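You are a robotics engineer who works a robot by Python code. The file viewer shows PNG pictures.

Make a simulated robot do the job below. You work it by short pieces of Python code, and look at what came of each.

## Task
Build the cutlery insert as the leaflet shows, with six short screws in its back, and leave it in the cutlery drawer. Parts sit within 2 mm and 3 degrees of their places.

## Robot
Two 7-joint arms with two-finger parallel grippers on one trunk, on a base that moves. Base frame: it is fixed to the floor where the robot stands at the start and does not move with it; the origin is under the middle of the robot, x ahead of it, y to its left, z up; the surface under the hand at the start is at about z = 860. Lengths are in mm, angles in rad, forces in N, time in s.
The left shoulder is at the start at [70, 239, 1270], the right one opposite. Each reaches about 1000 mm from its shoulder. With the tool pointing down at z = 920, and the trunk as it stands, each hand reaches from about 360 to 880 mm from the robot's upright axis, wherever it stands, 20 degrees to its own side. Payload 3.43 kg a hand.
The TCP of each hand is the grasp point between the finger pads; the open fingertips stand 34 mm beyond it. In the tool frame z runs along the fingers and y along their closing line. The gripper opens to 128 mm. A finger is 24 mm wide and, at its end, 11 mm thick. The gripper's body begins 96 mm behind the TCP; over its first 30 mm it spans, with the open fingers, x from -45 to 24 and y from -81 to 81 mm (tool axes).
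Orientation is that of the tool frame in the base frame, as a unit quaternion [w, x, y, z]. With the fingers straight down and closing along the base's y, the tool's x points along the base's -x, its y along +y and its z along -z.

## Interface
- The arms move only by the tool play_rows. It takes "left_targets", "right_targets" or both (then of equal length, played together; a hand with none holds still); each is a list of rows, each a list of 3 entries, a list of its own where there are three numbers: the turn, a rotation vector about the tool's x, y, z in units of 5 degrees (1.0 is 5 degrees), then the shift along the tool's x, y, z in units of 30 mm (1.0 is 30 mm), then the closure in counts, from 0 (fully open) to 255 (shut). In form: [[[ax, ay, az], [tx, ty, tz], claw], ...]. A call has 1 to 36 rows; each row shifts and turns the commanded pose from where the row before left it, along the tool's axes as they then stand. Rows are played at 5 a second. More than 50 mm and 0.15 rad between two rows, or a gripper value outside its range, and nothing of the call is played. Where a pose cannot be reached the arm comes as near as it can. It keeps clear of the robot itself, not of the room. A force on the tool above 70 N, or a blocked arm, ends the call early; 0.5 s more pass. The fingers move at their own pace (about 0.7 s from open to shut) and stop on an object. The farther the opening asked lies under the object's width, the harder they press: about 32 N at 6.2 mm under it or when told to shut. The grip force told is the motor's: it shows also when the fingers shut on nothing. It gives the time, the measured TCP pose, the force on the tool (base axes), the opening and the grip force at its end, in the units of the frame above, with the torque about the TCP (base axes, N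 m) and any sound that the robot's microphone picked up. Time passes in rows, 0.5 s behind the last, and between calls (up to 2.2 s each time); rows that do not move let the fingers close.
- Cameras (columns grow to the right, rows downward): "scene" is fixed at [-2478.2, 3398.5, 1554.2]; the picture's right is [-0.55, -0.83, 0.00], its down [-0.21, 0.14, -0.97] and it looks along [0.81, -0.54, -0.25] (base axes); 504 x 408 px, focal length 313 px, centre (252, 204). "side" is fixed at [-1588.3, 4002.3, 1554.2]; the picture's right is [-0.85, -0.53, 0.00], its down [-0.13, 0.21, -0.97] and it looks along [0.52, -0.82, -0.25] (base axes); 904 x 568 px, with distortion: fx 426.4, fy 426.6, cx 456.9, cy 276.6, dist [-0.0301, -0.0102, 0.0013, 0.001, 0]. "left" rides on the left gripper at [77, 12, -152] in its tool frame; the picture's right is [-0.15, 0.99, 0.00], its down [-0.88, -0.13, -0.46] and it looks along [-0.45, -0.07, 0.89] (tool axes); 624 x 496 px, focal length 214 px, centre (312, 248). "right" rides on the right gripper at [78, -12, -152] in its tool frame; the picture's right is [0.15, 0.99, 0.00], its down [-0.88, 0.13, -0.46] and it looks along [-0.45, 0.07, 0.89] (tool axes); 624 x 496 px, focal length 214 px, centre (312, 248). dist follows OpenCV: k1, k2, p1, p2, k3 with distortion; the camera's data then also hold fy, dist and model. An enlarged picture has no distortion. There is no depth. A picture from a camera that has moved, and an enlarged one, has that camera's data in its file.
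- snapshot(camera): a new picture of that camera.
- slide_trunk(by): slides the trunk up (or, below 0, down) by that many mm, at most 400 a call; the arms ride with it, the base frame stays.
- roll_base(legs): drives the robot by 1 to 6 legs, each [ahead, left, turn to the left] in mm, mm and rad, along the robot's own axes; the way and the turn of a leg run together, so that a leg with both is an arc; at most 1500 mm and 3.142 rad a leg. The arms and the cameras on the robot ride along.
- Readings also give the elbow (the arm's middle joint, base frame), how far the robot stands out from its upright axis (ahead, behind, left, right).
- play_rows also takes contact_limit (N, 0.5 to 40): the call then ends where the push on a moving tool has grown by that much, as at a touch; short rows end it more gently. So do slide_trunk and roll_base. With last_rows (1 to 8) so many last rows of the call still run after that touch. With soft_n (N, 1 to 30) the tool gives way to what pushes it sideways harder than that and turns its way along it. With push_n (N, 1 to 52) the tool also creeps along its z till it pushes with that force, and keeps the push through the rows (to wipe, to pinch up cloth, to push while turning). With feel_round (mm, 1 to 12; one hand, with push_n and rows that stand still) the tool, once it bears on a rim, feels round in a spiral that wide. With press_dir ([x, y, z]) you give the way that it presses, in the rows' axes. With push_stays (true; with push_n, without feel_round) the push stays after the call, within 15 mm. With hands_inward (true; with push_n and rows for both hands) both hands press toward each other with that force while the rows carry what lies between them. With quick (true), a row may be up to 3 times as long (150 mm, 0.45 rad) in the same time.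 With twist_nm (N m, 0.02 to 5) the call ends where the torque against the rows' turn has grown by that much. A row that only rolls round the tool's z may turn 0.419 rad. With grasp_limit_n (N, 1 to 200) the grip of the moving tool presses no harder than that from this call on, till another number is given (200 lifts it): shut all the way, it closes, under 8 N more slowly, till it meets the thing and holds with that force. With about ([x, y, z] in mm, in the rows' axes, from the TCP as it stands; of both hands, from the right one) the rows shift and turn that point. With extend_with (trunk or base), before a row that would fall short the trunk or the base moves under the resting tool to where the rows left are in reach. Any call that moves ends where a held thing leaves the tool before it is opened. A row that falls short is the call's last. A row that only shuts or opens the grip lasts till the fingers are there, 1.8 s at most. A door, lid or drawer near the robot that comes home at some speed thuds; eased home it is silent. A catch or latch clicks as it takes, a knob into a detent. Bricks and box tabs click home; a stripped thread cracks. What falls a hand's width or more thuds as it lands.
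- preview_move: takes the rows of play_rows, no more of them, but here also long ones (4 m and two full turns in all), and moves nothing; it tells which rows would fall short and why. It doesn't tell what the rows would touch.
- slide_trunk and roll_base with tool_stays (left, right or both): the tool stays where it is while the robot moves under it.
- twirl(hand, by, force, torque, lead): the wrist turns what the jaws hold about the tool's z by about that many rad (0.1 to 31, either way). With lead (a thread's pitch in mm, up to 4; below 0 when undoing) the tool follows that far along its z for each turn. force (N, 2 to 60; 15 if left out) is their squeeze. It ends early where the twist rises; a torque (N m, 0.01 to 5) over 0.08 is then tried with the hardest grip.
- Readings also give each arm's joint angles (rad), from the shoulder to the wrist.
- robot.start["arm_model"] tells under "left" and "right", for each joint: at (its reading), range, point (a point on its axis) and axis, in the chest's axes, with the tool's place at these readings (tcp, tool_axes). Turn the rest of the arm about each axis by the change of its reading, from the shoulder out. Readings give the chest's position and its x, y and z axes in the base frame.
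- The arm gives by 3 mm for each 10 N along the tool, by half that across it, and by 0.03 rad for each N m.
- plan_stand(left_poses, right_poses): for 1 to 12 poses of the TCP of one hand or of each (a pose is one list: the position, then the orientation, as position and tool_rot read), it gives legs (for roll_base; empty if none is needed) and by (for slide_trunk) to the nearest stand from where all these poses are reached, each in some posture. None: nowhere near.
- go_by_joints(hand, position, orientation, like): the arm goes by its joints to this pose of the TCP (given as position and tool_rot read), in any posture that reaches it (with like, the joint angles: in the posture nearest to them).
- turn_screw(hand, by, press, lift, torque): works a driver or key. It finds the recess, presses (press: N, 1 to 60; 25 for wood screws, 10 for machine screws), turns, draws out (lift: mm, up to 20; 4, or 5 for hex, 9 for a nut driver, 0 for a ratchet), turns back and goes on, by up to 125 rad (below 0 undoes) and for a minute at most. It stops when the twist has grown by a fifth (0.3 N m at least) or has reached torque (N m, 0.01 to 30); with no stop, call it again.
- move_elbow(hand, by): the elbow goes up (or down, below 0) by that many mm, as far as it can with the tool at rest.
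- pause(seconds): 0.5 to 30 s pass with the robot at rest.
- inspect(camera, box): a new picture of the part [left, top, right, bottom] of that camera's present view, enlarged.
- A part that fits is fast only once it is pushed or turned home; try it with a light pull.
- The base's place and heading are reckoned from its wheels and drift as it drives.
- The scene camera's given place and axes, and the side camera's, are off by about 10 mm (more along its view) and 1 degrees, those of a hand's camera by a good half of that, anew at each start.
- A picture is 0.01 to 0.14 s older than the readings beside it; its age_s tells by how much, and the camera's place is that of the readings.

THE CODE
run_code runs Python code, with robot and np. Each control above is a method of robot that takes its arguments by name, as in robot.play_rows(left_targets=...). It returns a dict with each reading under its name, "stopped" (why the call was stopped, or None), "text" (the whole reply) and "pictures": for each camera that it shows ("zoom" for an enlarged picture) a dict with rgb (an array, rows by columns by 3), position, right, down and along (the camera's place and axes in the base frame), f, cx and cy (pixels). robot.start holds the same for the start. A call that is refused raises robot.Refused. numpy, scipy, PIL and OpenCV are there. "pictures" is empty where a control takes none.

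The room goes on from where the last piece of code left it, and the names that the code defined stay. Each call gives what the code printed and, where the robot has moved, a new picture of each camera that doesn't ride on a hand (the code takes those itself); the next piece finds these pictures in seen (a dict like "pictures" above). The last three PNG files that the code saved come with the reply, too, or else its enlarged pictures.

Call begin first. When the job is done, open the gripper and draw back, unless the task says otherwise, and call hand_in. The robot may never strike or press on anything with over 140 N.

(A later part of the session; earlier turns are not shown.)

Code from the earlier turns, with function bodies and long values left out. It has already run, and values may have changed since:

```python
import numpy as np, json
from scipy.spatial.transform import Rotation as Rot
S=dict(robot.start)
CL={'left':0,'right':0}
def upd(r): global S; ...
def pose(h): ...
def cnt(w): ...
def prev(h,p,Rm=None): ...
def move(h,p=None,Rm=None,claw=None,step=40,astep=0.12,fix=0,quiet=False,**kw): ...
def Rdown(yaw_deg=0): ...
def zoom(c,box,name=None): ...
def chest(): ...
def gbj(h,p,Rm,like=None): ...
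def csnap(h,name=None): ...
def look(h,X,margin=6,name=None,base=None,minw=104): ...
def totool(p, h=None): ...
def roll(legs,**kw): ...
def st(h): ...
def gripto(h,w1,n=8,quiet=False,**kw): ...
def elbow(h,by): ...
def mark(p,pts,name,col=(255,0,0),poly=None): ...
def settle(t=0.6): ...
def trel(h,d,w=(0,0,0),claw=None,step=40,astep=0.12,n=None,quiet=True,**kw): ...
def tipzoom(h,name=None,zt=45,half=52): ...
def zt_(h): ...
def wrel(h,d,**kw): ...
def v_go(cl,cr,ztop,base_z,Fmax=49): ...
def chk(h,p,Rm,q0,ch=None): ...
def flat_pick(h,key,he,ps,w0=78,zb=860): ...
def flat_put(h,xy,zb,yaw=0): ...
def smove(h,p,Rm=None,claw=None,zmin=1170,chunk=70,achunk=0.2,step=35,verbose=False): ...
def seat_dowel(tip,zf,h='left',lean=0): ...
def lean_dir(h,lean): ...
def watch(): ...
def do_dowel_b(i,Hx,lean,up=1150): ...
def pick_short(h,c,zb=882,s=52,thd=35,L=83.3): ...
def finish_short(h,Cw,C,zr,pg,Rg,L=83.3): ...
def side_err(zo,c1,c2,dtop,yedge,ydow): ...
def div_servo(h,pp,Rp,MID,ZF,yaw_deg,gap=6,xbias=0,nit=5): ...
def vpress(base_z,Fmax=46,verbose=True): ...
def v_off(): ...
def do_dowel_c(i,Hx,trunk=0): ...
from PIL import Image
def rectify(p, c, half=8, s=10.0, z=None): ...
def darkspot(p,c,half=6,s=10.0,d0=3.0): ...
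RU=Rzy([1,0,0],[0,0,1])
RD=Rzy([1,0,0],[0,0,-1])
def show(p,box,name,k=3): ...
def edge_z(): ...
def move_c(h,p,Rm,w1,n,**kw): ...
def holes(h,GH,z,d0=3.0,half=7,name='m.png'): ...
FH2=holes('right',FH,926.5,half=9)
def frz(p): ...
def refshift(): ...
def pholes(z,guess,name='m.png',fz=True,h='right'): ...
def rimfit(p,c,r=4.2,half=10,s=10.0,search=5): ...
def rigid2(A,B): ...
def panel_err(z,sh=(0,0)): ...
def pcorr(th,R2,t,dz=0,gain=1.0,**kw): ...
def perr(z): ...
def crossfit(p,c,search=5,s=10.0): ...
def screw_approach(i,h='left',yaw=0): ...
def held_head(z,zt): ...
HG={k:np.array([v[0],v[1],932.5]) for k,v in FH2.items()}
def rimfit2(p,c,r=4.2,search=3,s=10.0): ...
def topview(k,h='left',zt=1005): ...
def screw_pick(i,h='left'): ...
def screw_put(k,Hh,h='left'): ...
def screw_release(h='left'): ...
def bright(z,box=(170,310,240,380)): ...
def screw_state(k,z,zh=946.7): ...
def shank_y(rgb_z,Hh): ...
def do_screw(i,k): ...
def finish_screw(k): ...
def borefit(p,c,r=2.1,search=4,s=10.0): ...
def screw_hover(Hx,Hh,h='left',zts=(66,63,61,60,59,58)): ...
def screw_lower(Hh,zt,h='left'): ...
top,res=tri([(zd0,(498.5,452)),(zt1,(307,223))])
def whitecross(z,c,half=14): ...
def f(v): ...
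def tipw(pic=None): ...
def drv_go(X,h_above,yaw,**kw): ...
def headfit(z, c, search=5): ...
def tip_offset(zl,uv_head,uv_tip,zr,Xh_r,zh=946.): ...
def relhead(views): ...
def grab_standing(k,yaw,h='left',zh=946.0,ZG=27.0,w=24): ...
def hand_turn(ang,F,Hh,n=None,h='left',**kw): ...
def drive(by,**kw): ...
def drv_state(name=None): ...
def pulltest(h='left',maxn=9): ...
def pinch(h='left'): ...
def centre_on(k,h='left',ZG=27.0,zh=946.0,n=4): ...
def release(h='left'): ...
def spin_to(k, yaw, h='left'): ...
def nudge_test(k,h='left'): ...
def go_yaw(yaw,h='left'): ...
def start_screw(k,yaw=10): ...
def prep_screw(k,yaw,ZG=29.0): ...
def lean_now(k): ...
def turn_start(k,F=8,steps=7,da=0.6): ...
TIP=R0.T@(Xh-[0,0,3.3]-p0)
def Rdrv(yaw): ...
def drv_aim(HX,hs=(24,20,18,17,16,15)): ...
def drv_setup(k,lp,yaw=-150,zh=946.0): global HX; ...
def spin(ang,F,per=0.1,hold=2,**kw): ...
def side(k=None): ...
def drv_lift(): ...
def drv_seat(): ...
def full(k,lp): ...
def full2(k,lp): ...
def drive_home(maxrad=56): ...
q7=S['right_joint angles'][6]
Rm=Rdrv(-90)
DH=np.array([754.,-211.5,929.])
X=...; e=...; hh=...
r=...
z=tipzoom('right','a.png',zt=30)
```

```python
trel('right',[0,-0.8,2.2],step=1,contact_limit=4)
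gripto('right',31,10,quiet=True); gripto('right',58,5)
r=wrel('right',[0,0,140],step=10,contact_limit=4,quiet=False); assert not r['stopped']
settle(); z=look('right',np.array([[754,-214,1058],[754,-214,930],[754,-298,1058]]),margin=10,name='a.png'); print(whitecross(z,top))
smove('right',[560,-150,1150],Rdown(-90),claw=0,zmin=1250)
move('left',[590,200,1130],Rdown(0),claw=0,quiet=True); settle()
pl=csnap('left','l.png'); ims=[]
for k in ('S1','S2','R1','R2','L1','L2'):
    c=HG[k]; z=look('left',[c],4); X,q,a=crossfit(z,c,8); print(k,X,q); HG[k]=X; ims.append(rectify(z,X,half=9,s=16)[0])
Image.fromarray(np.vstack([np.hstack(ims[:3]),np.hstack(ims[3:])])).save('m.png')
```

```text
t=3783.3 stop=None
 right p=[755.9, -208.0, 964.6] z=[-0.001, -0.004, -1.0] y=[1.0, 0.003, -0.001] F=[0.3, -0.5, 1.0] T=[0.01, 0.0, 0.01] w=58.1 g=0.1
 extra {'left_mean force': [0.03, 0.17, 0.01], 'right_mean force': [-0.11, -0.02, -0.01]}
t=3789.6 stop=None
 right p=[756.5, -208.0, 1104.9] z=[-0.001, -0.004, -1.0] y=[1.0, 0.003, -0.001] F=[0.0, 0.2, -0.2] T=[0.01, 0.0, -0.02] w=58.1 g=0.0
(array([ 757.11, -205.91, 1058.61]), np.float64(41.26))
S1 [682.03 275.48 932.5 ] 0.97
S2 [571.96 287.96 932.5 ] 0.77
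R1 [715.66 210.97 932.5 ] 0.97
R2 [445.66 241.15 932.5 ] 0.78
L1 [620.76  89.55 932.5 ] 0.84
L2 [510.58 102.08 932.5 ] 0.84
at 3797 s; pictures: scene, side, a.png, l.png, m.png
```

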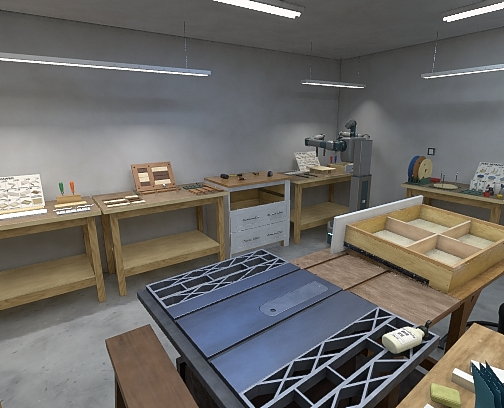

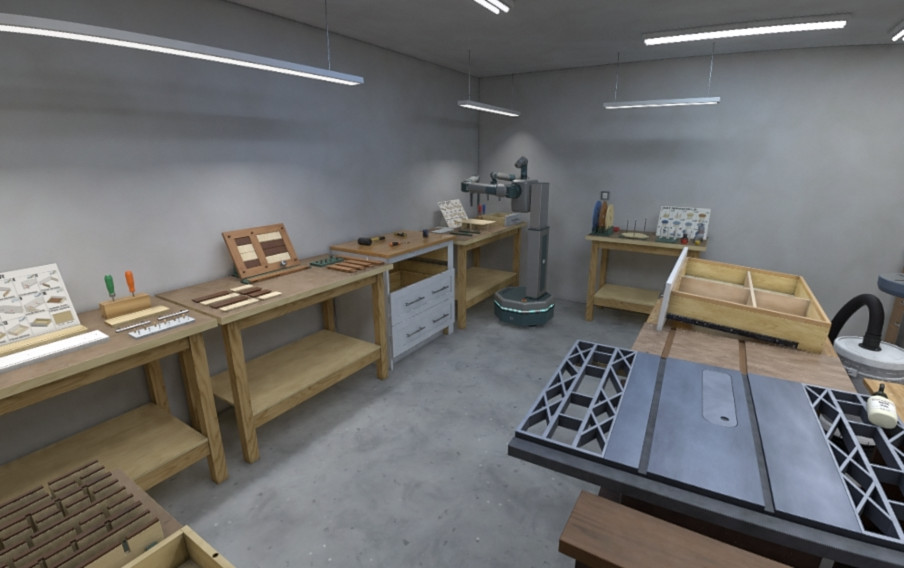

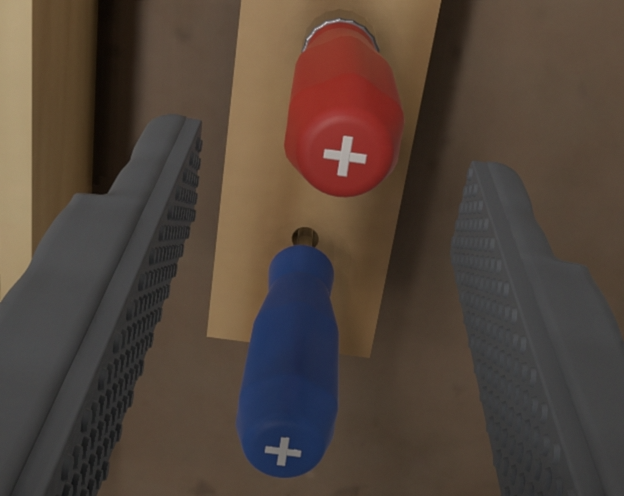

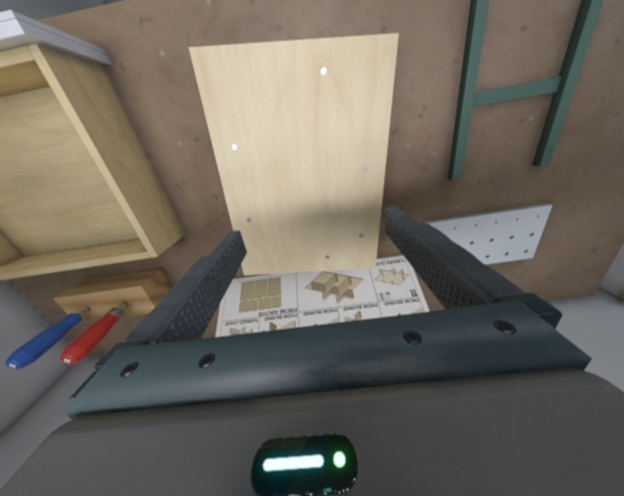

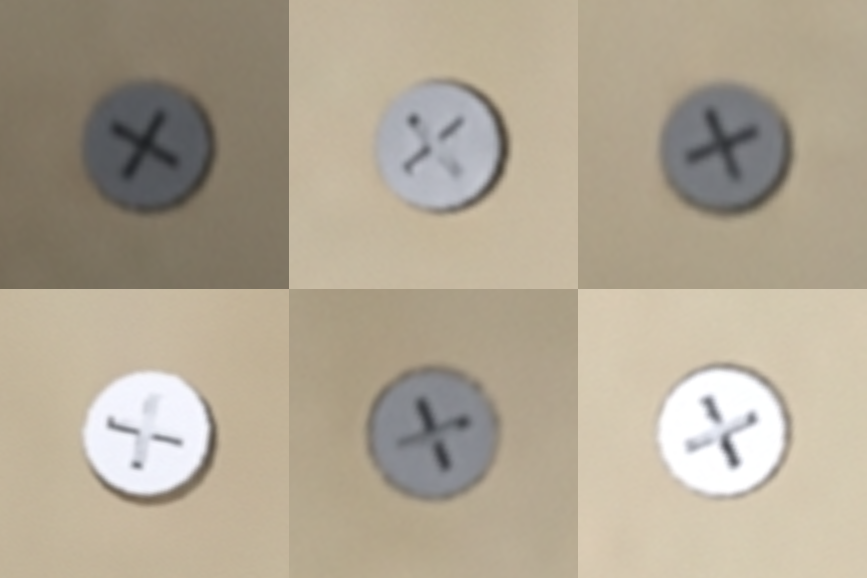

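```python
ax=(HG['R1']-HG['R2']); ax/=np.linalg.norm(ax); ay=np.cross([0,0,1],ax)
far=HG['R1']+ax*30-ay*30; print(far,ax)
move('left',[745,178,1010],Rdown(0),claw=cnt(100),quiet=True)
move('left',[768,178,985],Rdown(0),quiet=True,fix=1); settle()
z=tipzoom('left','a.png',zt=50,half=110); p0,R0=totool(z); print(p0)
mark(z,[far+ay*s for s in (-60,-30,0,30,60)],'a.png')
```

```text
[742.14 177.82 932.5 ] [ 0.99 -0.11  0.  ]
[767.91 178.09 988.59]
at 3803 s; pictures: scene, side, a.png
```

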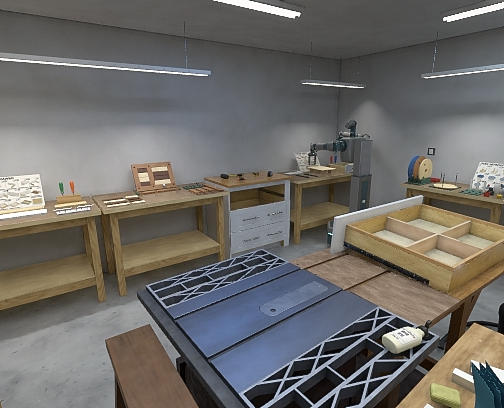

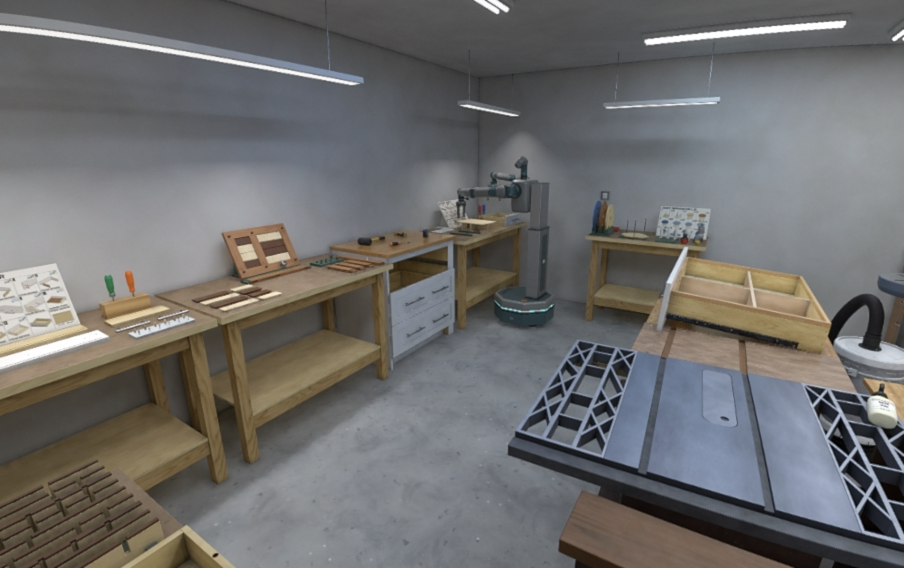

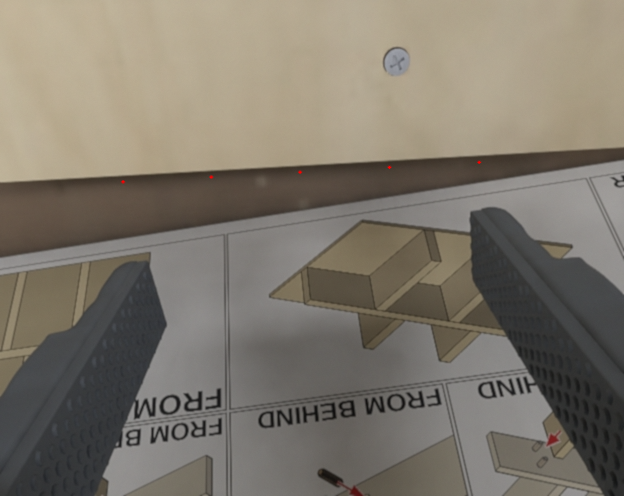

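```python
r=wrel('left',[-2,0,-36],step=4,contact_limit=3,quiet=False); assert not r['stopped']
r=wrel('left',[-55,4,0],step=4,contact_limit=12,quiet=False); assert not r['stopped']
pl=csnap('left','l.png')
r=move('left',[661,186,952],step=4,contact_limit=12); assert not r['stopped']
wrel('left',[8,0,0],step=4); wrel('left',[0,0,60],step=15)
move('left',[500,200,1130],Rdown(0),claw=0,quiet=True); settle()
pl=csnap('left','l.png')
for k in ('R1','R2','L1','S2'):
    c=np.r_[FH2[k][:2]+[-8,-3],932.5]; z=look('left',[c],14); X,q=headfit(z,c,16); print(k,X,q); HG[k]=X
```

```text
t=3805.0 stop=None
 left p=[764.2, 179.1, 950.1] z=[-0.002, -0.002, -1.0] y=[0.006, 1.0, -0.002] F=[-0.5, -0.9, -0.5] T=[-0.03, 0.02, -0.01] w=99.7 g=0.0
t=3808.3 stop=None
 left p=[709.9, 183.1, 951.6] z=[0.002, -0.0, -1.0] y=[0.008, 1.0, 0.0] F=[3.9, 0.0, 0.3] T=[-0.06, -0.07, -0.07] w=99.7 g=0.2
t=3811.4 stop=None
 left p=[660.1, 185.3, 950.8] z=[0.006, -0.002, -1.0] y=[0.004, 1.0, -0.002] F=[3.1, 0.0, 1.0] T=[-0.02, -0.05, -0.06] w=99.7 g=0.1
R1 [619.33 221.07 932.5 ] 0.94
R2 [348.92 225.35 932.5 ] 0.89
L1 [536.89  91.7  932.5 ] 0.84
S2 [469.57 283.6  932.5 ] 0.71
at 3817 s; pictures: scene, side, l.png
```

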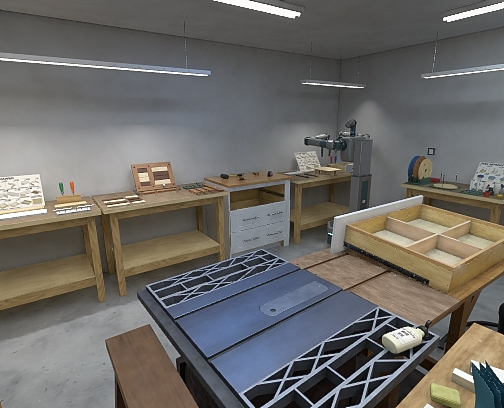

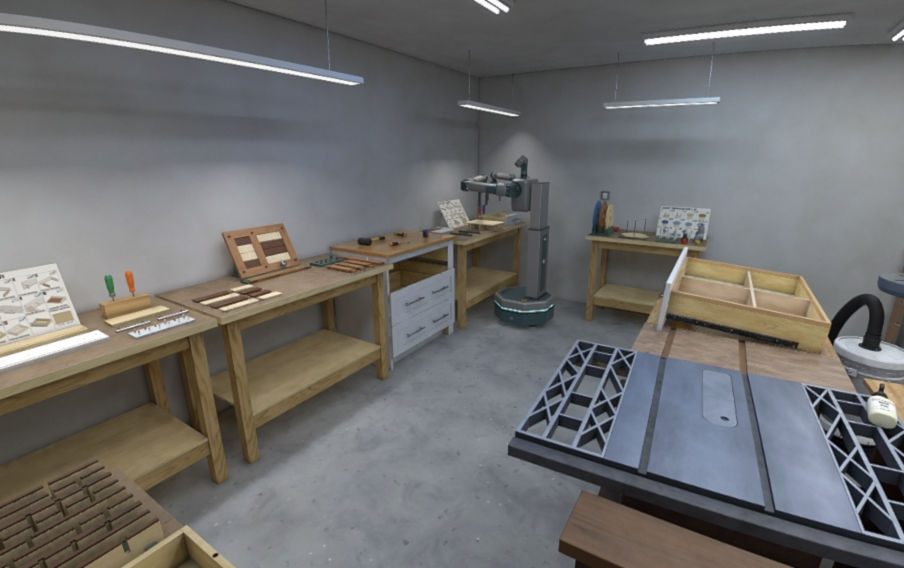

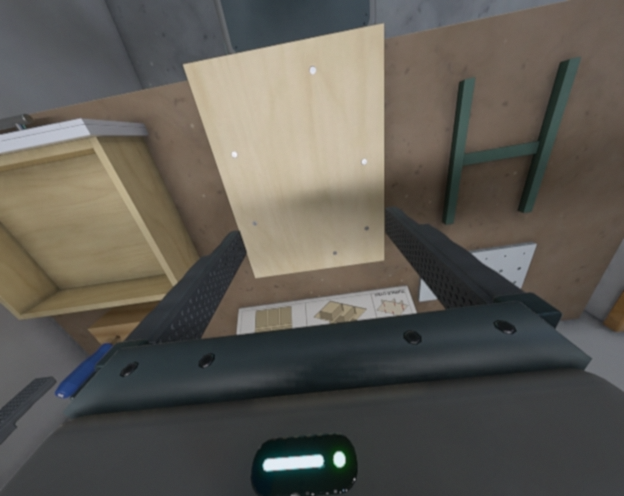

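```python
c0,C0=chest()
for dx,dy,dz in [(-290,0,0),(-290,0,50),(-290,-50,50)]:
    ch=(c0+[dx,dy,dz],C0); print('---',dx,dy,dz)
    q=chk('left',[382,205,930],RU,[0.75,0.185,-1.61,1.6,-0.84,-1.48,0.14],ch)
    q=chk('left',[330,400,1060],RU,[0.9,0.6,-1.7,2.0,-0.77,-1.45,0.2],ch)
    q=chk('left',[330,400,1060],RD,[1.2,0.6,-2.1,2.0,-0.77,-1.6,-2.7],ch)
    q=chk('left',[268,280,864],RD,[0.9,0.3,-2.1,1.7,-0.9,-1.7,-2.6],ch)
    q=chk('left',[170,280,864],RD,q,ch)
```

```text
--- -290 0 0
left [382 205 930] [ 0.8   0.24 -1.57  1.65 -0.77 -1.46  0.11] err 0.0 0.0 margin 0.55 elbow [ 86. 533. 988.]
left [ 330  400 1060] [ 1.    0.76 -1.63  2.27 -0.61 -1.56  0.07] err 0.0 0.0 margin 0.24 elbow [  62.  734. 1102.]
left [ 330  400 1060] [ 1.31  0.7  -2.02  2.27 -0.53 -1.71 -2.83] err 0.0 0.0 margin 0.18 elbow [ 113.  716. 1180.]
left [268 280 864] [ 0.9   0.34 -2.05  1.84 -0.77 -1.83 -2.75] err 0.0 0.0 margin 0.18 elbow [  94.  578. 1012.]
left [170 280 864] [ 0.77  0.33 -2.09  1.98 -0.94 -2.   -2.88] err 0.0 0.0 margin 0.01 elbow [ 56. 577. 972.]
--- -290 0 50
left [382 205 930] [ 0.76  0.21 -1.6   1.52 -0.83 -1.42  0.21] err 0.0 0.0 margin 0.59 elbow [  72.  522. 1022.]
left [ 330  400 1060] [ 0.93  0.74 -1.67  2.18 -0.7  -1.52  0.14] err 0.0 0.0 margin 0.34 elbow [  51.  728. 1129.]
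left [ 330  400 1060] [ 1.23  0.67 -2.05  2.18 -0.61 -1.69 -2.77] err 0.0 0.0 margin 0.23 elbow [ 109.  707. 1200.]
left [268 280 864] [ 0.83  0.31 -2.06  1.68 -0.79 -1.78 -2.66] err 0.0 0.0 margin 0.23 elbow [  78.  566. 1039.]
left [170 280 864] [ 0.73  0.3  -2.13  1.82 -0.92 -1.97 -2.75] err 0.0 0.0 margin 0.04 elbow [  46.  564. 1009.]
--- -290 -50 50
left [382 205 930] [ 0.76  0.32 -1.6   1.6  -0.84 -1.4   0.23] err 0.0 0.0 margin 0.61 elbow [  67.  518. 1029.]
left [ 330  400 1060] [ 0.94  0.86 -1.68  2.19 -0.72 -1.44  0.21] err 0.0 0.0 margin 0.32 elbow [  24.  718. 1151.]
left [ 330  400 1060] [ 1.26  0.79 -2.09  2.19 -0.65 -1.61 -2.71] err 0.0 0.0 margin 0.29 elbow [  81.  699. 1218.]
left [268 280 864] [ 0.85  0.41 -2.09  1.74 -0.82 -1.76 -2.62] err 0.0 0.0 margin 0.25 elbow [  73.  558. 1053.]
left [170 280 864] [ 0.74  0.41 -2.16  1.88 -0.95 -1.95 -2.71] err 0.0 0.0 margin 0.06 elbow [  41.  559. 1023.]
at 3817 s; pictures: none, as the robot has not moved
```

```python
move('left',[500,580,1120],Rdown(0),claw=cnt(30),quiet=True)
smove('right',[520,-60,1170],Rdown(-90),zmin=1250); st('right')
roll([[-288,0,0.008]])
r=upd(robot.slide_trunk(by=50)); print(S['chest position'])
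move('left',[200,590,1130],Rdown(0),quiet=True)
q=chk('left',[215,540,1020],RU,[0.93,1.096,-1.977,2.347,-0.986,-1.529,0.396])
gbj('left',[215,540,1020],RU,like=q)
Ru1=Rot.from_euler('z',-0.9,degrees=True).as_matrix()@RU
smove('left',[245,320,960],Ru1,zmin=1020)
smove('left',[262,205,931],Ru1,zmin=1000); st('left')
smove('right',[400,110,1130],Rdown(-90),claw=0,zmin=1250); st('right'); settle()
pr=csnap('right','r.png'); pl=csnap('left','l.png')
```

```text
q [1.833, 0.942, -1.546, 2.025, -1.332, 1.71, -0.473] elbow [335.6, -340.5, 1350.8] out [603.0, 299.0, 687.0, 638.0]
t=3825.3 stop=None
 left p=[214.9, 590.5, 1115.7] z=[0.0, 0.0, -1.0] y=[-0.02, 1.0, 0.0] F=[-0.1, -0.2, 0.3] T=[0.0, -0.01, 0.03] w=30.4 g=0.2
 right p=[242.4, -49.0, 1167.9] z=[-0.001, 0.001, -1.0] y=[1.0, 0.014, -0.001] F=[-0.1, 0.0, 0.0] T=[0.0, 0.0, -0.01] w=128.2 g=0.1
[-286.4, 227.6, 0.016] [605.0, 299.0, 687.0, 638.0]
[-281.2, 228.8, 1325.8]
left [ 215  540 1020] [ 0.91  1.09 -1.99  2.33 -1.01 -1.52  0.41] err 0.0 0.0 margin 0.18 elbow [ -54.  836. 1179.]
t=3832.8 stop=None
 left p=[215.3, 540.3, 1021.3] z=[1.0, 0.002, -0.004] y=[0.004, -0.002, 1.0] F=[-0.5, 1.0, -0.2] T=[0.0, 0.0, 0.0] w=30.4 g=0.0
[0.838, 1.101, -1.906, 2.334, -1.025, -1.499, 0.386] [-63.5, 836.0, 1172.7]
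  q [0.703, 0.223, -1.784, 1.785, -0.916, -1.705, 0.14] elbow [49.8, 536.4, 999.2] out [604.0, 299.0, 365.0, 639.0]
  q [1.651, 0.443, -1.6, 1.449, -1.496, 1.58, -0.56] elbow [188.7, -161.0, 1359.1] out [764.0, 299.0, 365.0, 468.0]
at 3845 s; pictures: scene, side, r.png, l.png
```

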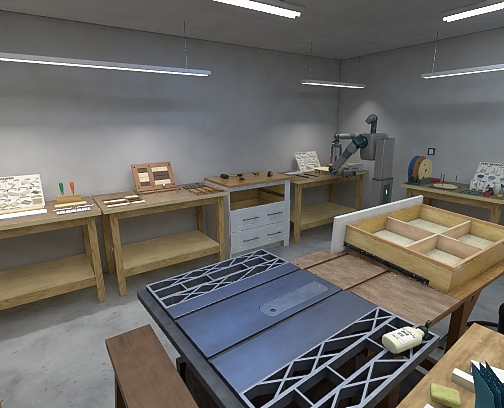

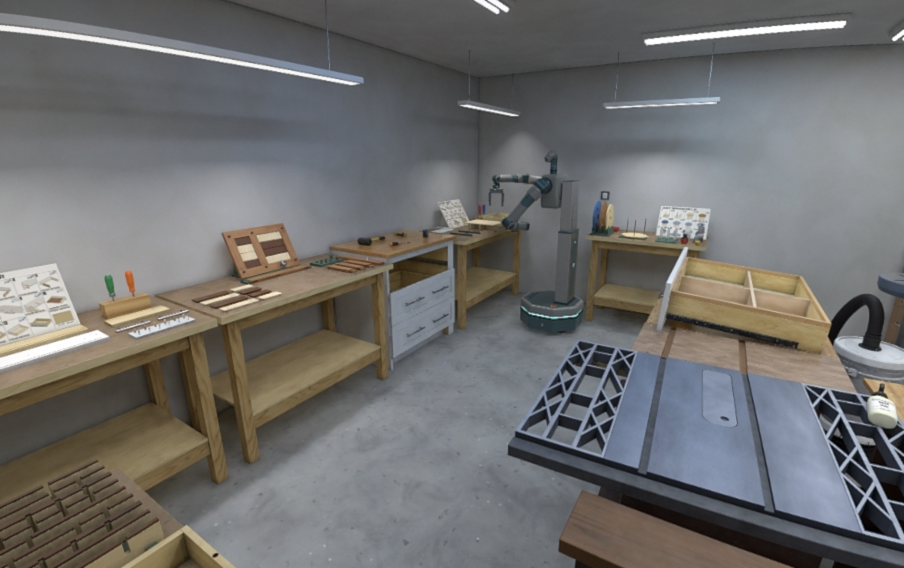

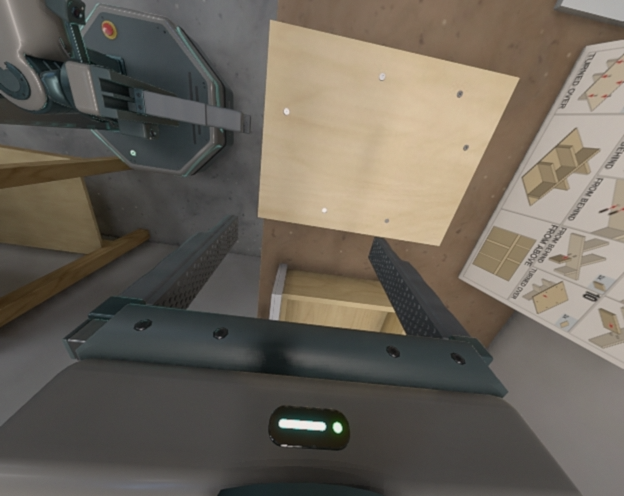

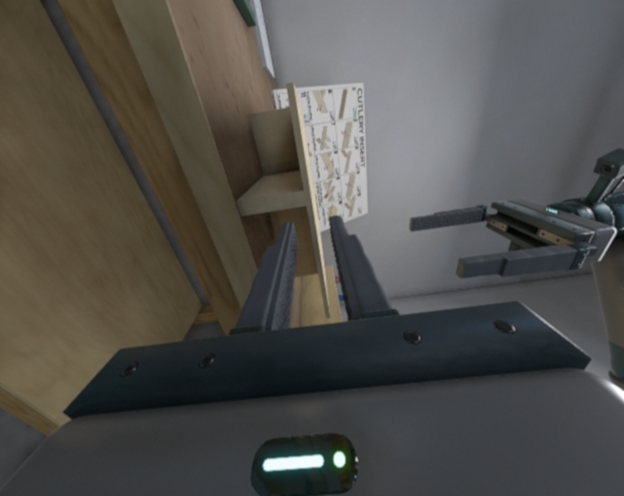

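```python
HR={}
for k in ('R1','R2'):
    c=HG[k]; z=look('right',[c],10); X,q=headfit(z,c,10); print(k,X,q); HR[k]=X
ax=HR['R1']-HR['R2']; print(np.linalg.norm(ax)); ax/=np.linalg.norm(ax); ay=np.cross([0,0,1],ax); print(np.degrees(np.arctan2(ax[1],ax[0])))
p0,R0=pose('left'); print(p0,R0[:,2])
z=look('right',[p0+[-70,0,30],HR['R2']+[10,0,0]],8)
im,Xg,_=rectify(z,np.array([275,205,957.]),half=85,s=5); 
Image.fromarray(im).save('a.png')
zl=tipzoom('left','b.png',zt=50)
```

```text
R1 [621.03 223.37 932.5 ] 0.96
R2 [349.02 227.55 932.5 ] 0.98
272.04468875288245
-0.8791930243902816
[261.2 202.7 929.1] [ 1.   -0.01  0.01]
at 3845 s; pictures: a.png, b.png
```

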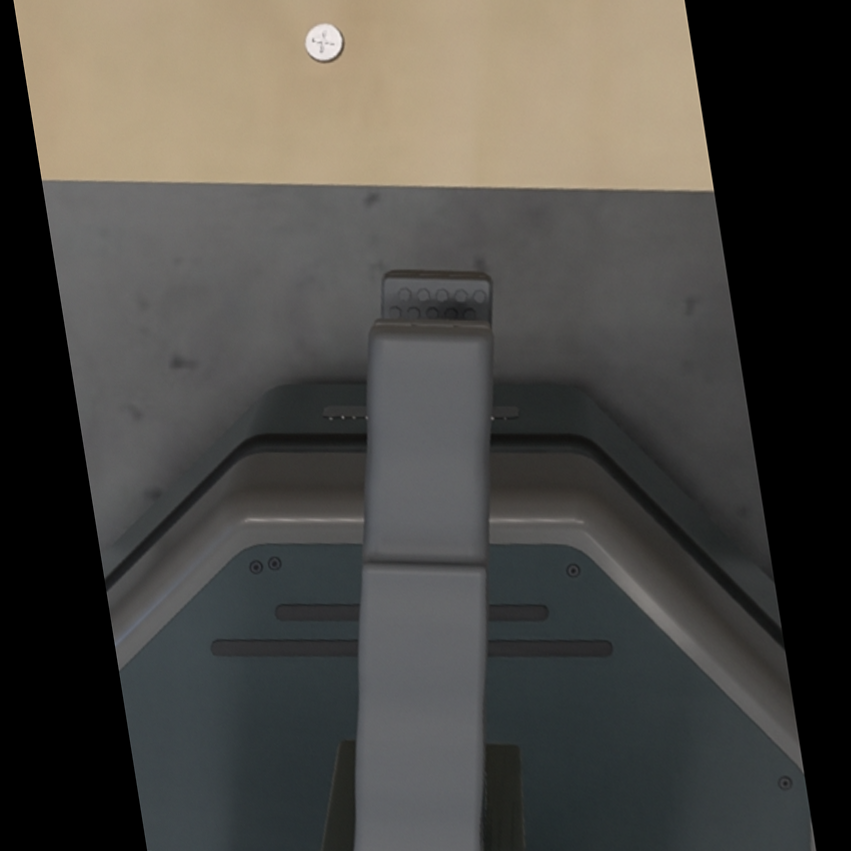

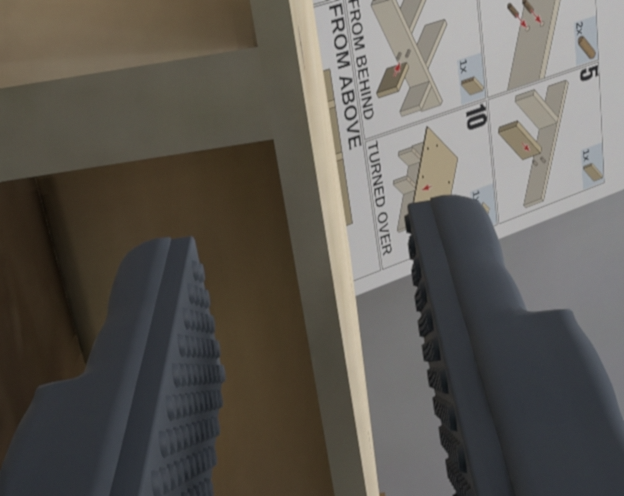

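```python
p0,R0=pose('left')
trel('left',R0.T@np.array([0,2.3,0]),R0.T@np.array([0,0,np.radians(0.6)]),claw=cnt(22))
r=wrel('left',ax*40,step=5,contact_limit=3,quiet=False); assert not r['stopped']
zl=tipzoom('left','b.png',zt=0)
r=wrel('left',ax*78,step=5,contact_limit=3,quiet=False); settle(); st('left')
z=look('right',[HR['R2']+[-60,-20,20],HR['R2']+[80,0,0]],8)
X,q=headfit(z,HR['R2'],6); print(X,q)
Image.fromarray(rectify(z,np.array([360,205,950.]),half=85,s=5)[0]).save('a.png')
zl=tipzoom('left','b.png',zt=-40)
```

```text
t=3847.9 stop=None
 left p=[298.3, 205.7, 929.8] z=[1.0, -0.003, 0.005] y=[-0.005, 0.001, 1.0] F=[-0.1, -0.2, -0.6] T=[0.0, -0.02, -0.05] w=22.3 g=0.0
t=3851.6 stop=None
 left p=[378.8, 203.3, 929.7] z=[1.0, -0.002, 0.002] y=[-0.002, 0.0, 1.0] F=[0.2, 0.2, -0.3] T=[-0.05, 0.03, 0.01] w=22.3 g=0.0
  q [0.822, 0.19, -1.702, 1.55, -0.778, -1.494, 0.243] elbow [90.3, 523.1, 1033.0] out [764.0, 299.0, 356.0, 469.0]
[348.92 227.65 932.5 ] 0.98
at 3852 s; pictures: scene, side, a.png, b.png
```

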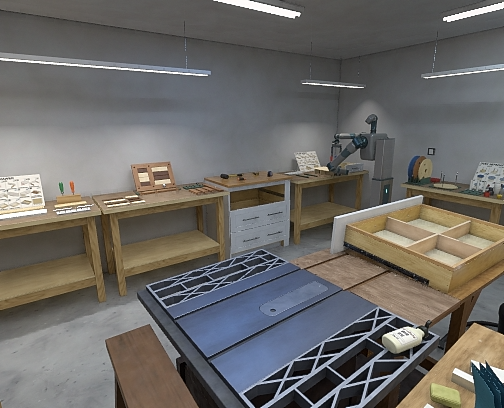

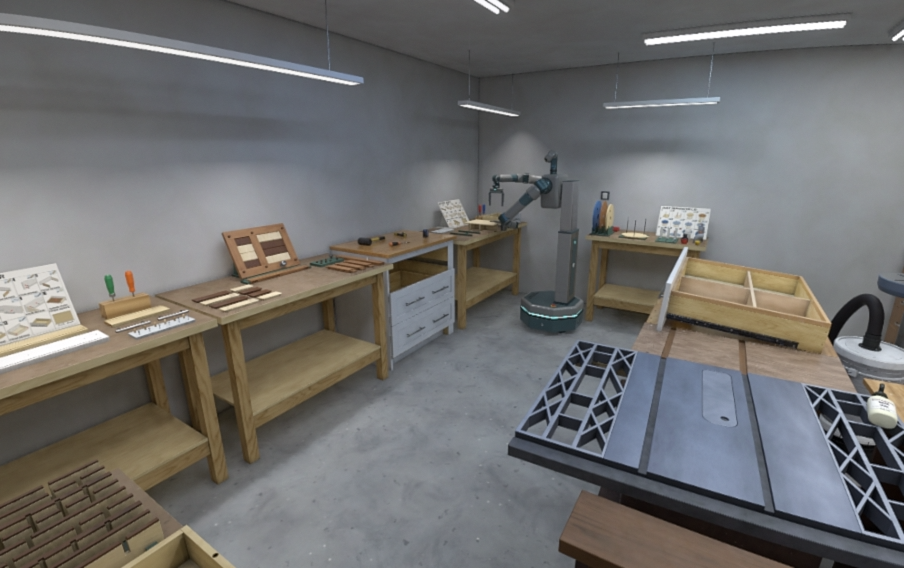

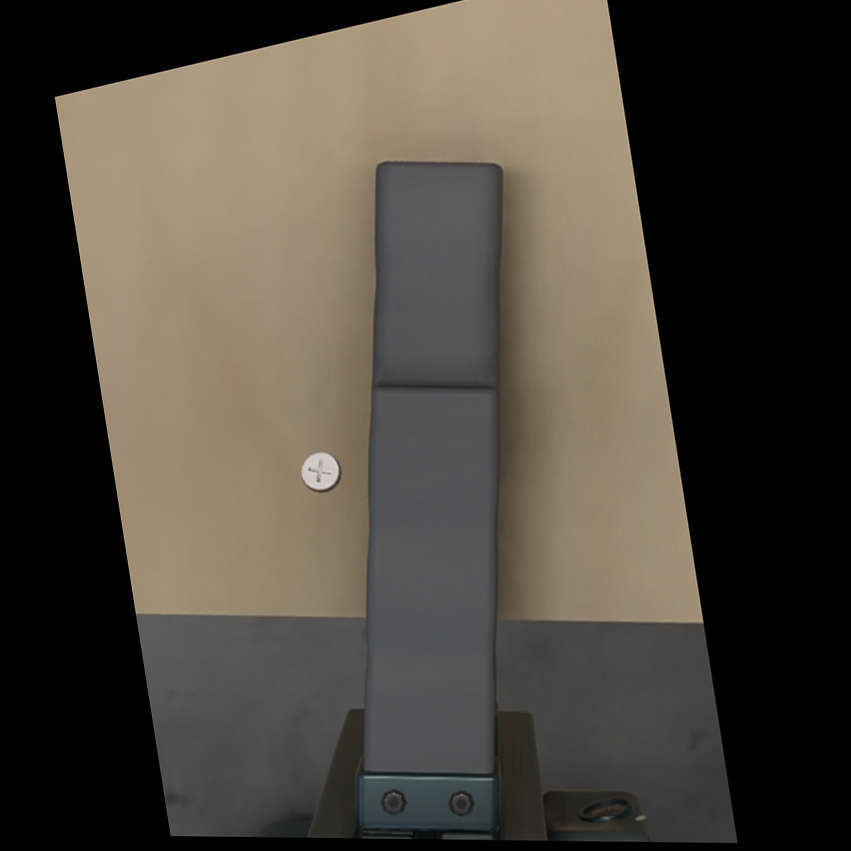

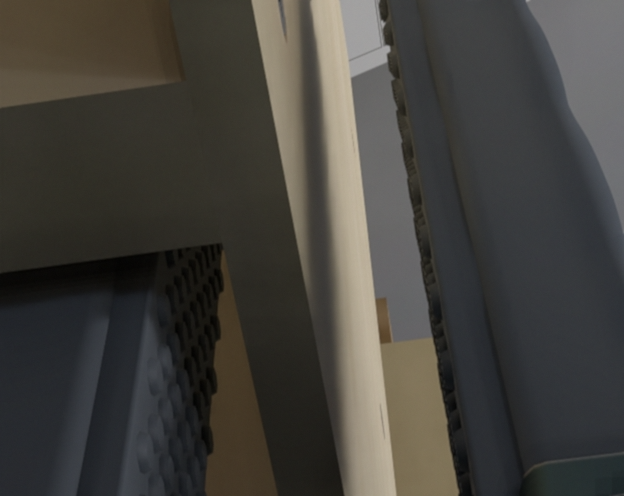

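```python
import inspect as _i
st('left'); st('right')
print(RU,RD)
```

```text
  q [0.822, 0.19, -1.702, 1.55, -0.778, -1.494, 0.243] elbow [90.3, 523.1, 1033.0] out [764.0, 299.0, 356.0, 469.0]
  q [1.669, 0.443, -1.625, 1.45, -1.48, 1.562, -0.56] elbow [187.8, -154.5, 1362.4] out [764.0, 299.0, 356.0, 469.0]
[[0. 0. 1.]
 [1. 0. 0.]
 [0. 1. 0.]] [[ 0.  0.  1.]
 [-1.  0.  0.]
 [ 0. -1.  0.]]
at 3852 s; pictures: none, as the robot has not moved
```

```python
print(pose('left'),pose('right'),CL)
pl=csnap('left','a.png'); pr=csnap('right','b.png'); z=zoom('side',[440,190,540,253],'c.png')
```

```text
(array([378.7, 203.2, 929.7]), array([[ 0., -0.,  1.],
       [ 1., -0., -0.],
       [ 0.,  1.,  0.]])) (array([ 399.6,  110.3, 1127.9]), array([[-0.01,  1.  , -0.  ],
       [ 1.  ,  0.01,  0.01],
       [ 0.01, -0.  , -1.  ]])) {'left': 211.171875, 'right': 0}
at 3852 s; pictures: a.png, b.png, c.png
```

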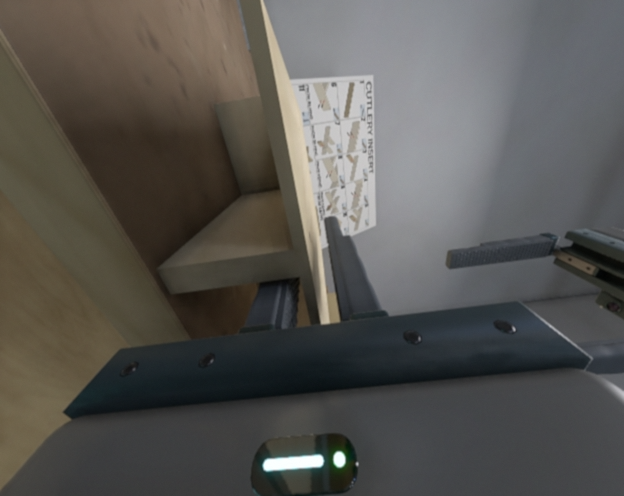

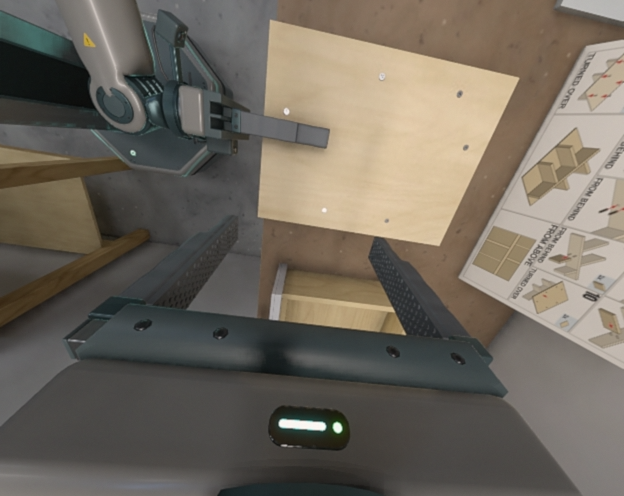

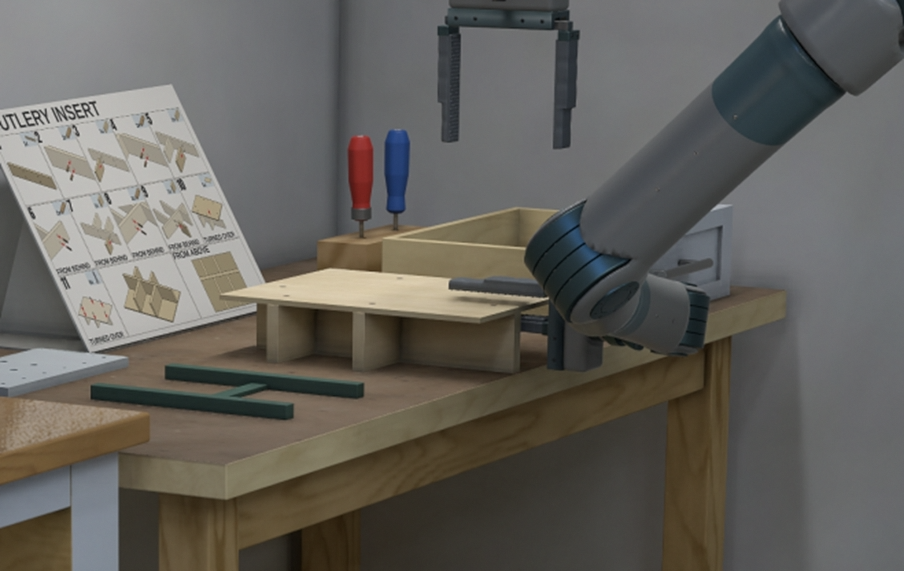

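```python
settle(0.8); print(S['left_mean force'])
r=wrel('left',[1.5,2.5,0],contact_limit=2.0,step=1.0,quiet=False)
print(r['stopped'])
settle(0.8); print(S['left_mean force'], pose('left')[0])
z=zoom('left',[200,200,400,360],'a.png')
```

```text
[-0.13, 0.17, 0.11]
t=3854.1 stop=None
 left p=[380.5, 203.6, 929.9] z=[1.0, -0.003, 0.003] y=[-0.003, 0.001, 1.0] F=[0.6, -0.4, 0.0] T=[0.0, 0.0, -0.01] w=22.3 g=0.1
None
[0.29, 0.15, -0.05] [380.3 203.4 929.7]
at 3855 s; pictures: scene, side, a.png
```

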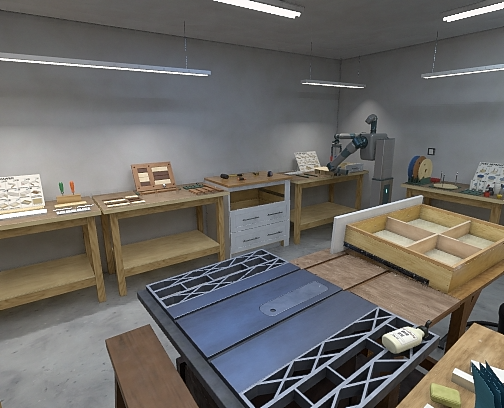

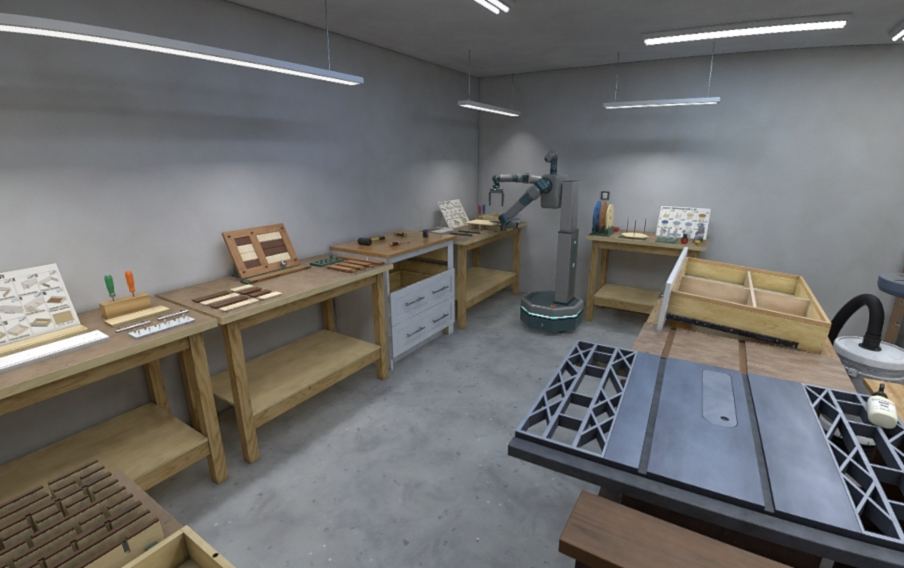

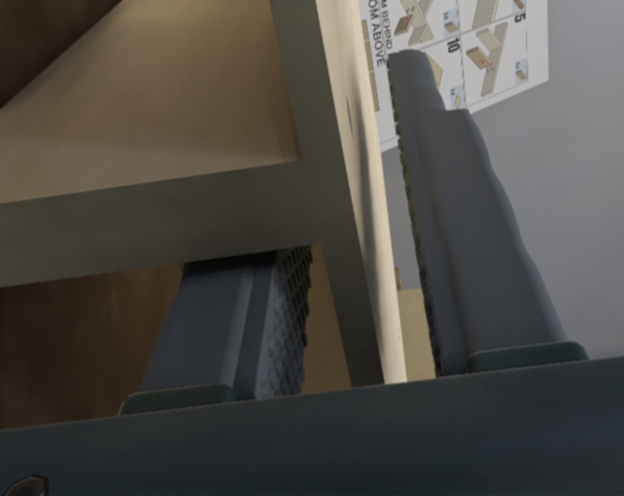

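```python
r=wrel('left',[0,3.5,0],contact_limit=2.0,step=1.0,quiet=False)
print(r['stopped'])
settle(0.8); print(S['left_mean force'], pose('left')[0])
z=zoom('left',[200,200,400,360],'a.png')
```

```text
t=3856.1 stop=None
 left p=[379.3, 206.0, 930.7] z=[1.0, -0.005, 0.003] y=[-0.003, 0.003, 1.0] F=[0.8, -2.5, 0.8] T=[-0.03, -0.01, 0.05] w=22.3 g=0.1
None
[0.22, -2.23, 0.0] [379.3 206.3 930.7]
at 3857 s; pictures: scene, side, a.png
```

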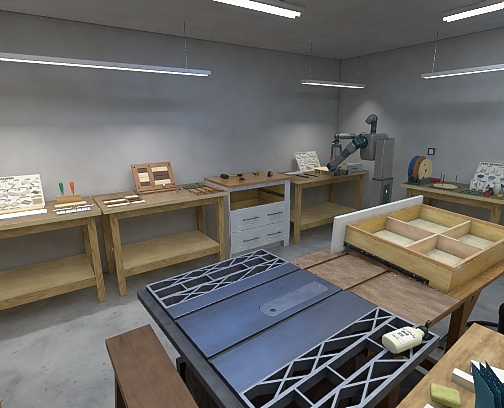

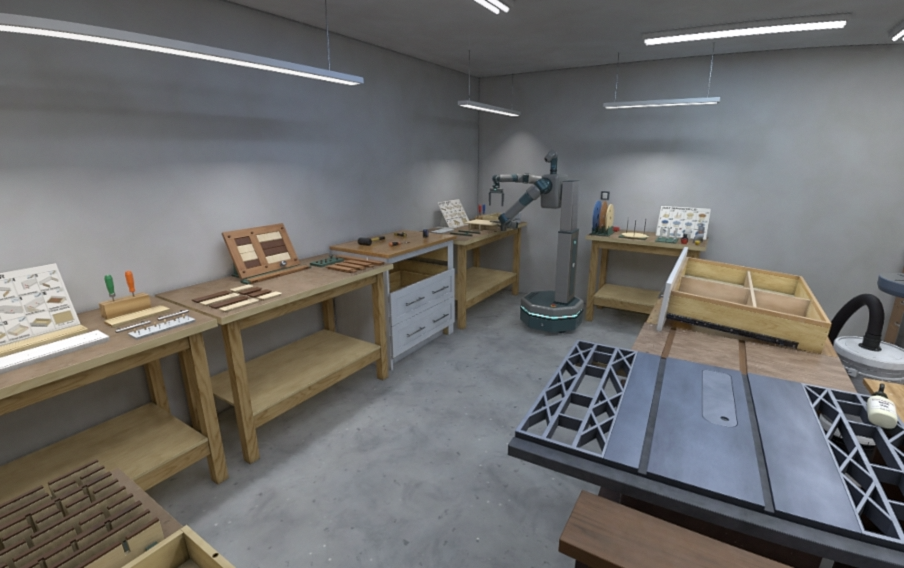

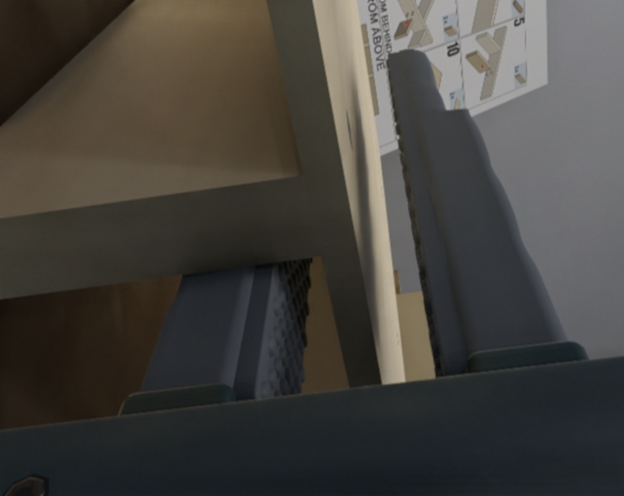

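```python
r=gripto('left',4,6,grasp_limit_n=200); r=gripto('left',0,3)
settle(0.8); print(S['left_mean force'], pose('left')[0])
print(prev('right',[235,-30,1200],Rdown(-90)))
```

```text
t=3860.3 stop=None
 left p=[379.5, 206.9, 930.2] z=[1.0, -0.006, -0.008] y=[0.008, 0.002, 1.0] F=[0.0, 0.2, 0.3] T=[0.13, 0.33, 0.01] w=6.0 g=9.9
 extra {'left_mean force': [-0.48, -0.6, -0.3], 'right_mean force': [-0.03, -0.08, -0.12]}
t=3861.5 stop=None
 left p=[379.5, 206.5, 930.5] z=[1.0, -0.006, -0.006] y=[0.006, -0.004, 1.0] F=[0.0, -0.6, -0.4] T=[0.11, 0.38, 0.01] w=5.9 g=32.3
 extra {'left_mean force': [0.14, -0.16, -0.4], 'right_mean force': [0.11, -0.04, 0.02]}
[0.34, 0.05, -0.87] [379.5 206.4 930.5]
every row is in reach
at 3862 s; pictures: scene, side
```

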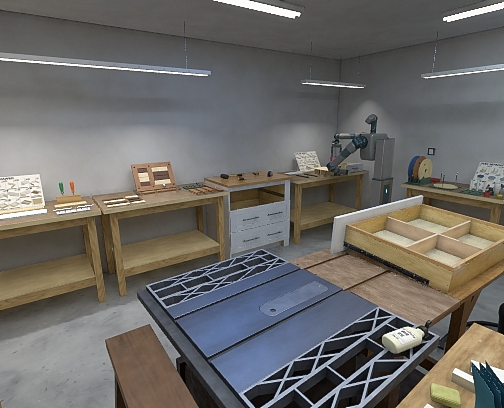

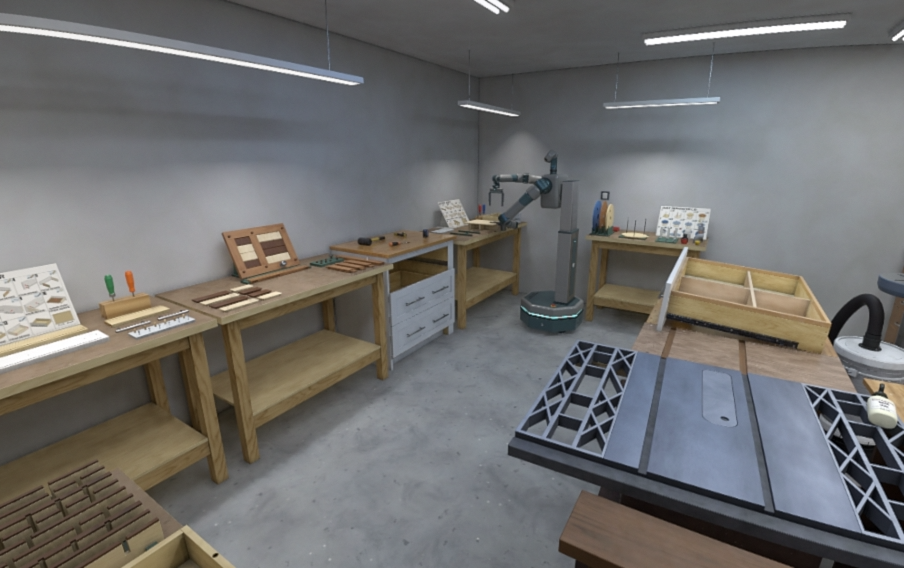

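```python
smove('right',[235,-60,1200],Rdown(-90))
st('right')
pl0=csnap('left')
r=wrel('left',[0,0,25],step=4,quiet=False)
settle(0.8); print(S['left_mean force'], pose('left')[0], S['left_torque'] if 'left_torque' in S else '')
pl=csnap('left','a.png'); z=zoom('side',[440,190,540,253],'c.png')
```

```text
q [1.817, 0.981, -1.56, 2.053, -1.351, 1.695, -0.473] elbow [50.6, -345.1, 1391.9] out [700.0, 299.0, 362.0, 650.0]
t=3870.0 stop=None
 left p=[382.5, 209.5, 956.1] z=[1.0, -0.004, 0.0] y=[0.0, 0.0, 1.0] F=[-1.2, -0.5, -8.6] T=[0.07, 0.9, -0.03] w=5.9 g=31.3
[-0.07, 0.15, -8.5] [382.5 209.5 956.2]
at 3871 s; pictures: scene, side, a.png, c.png
```

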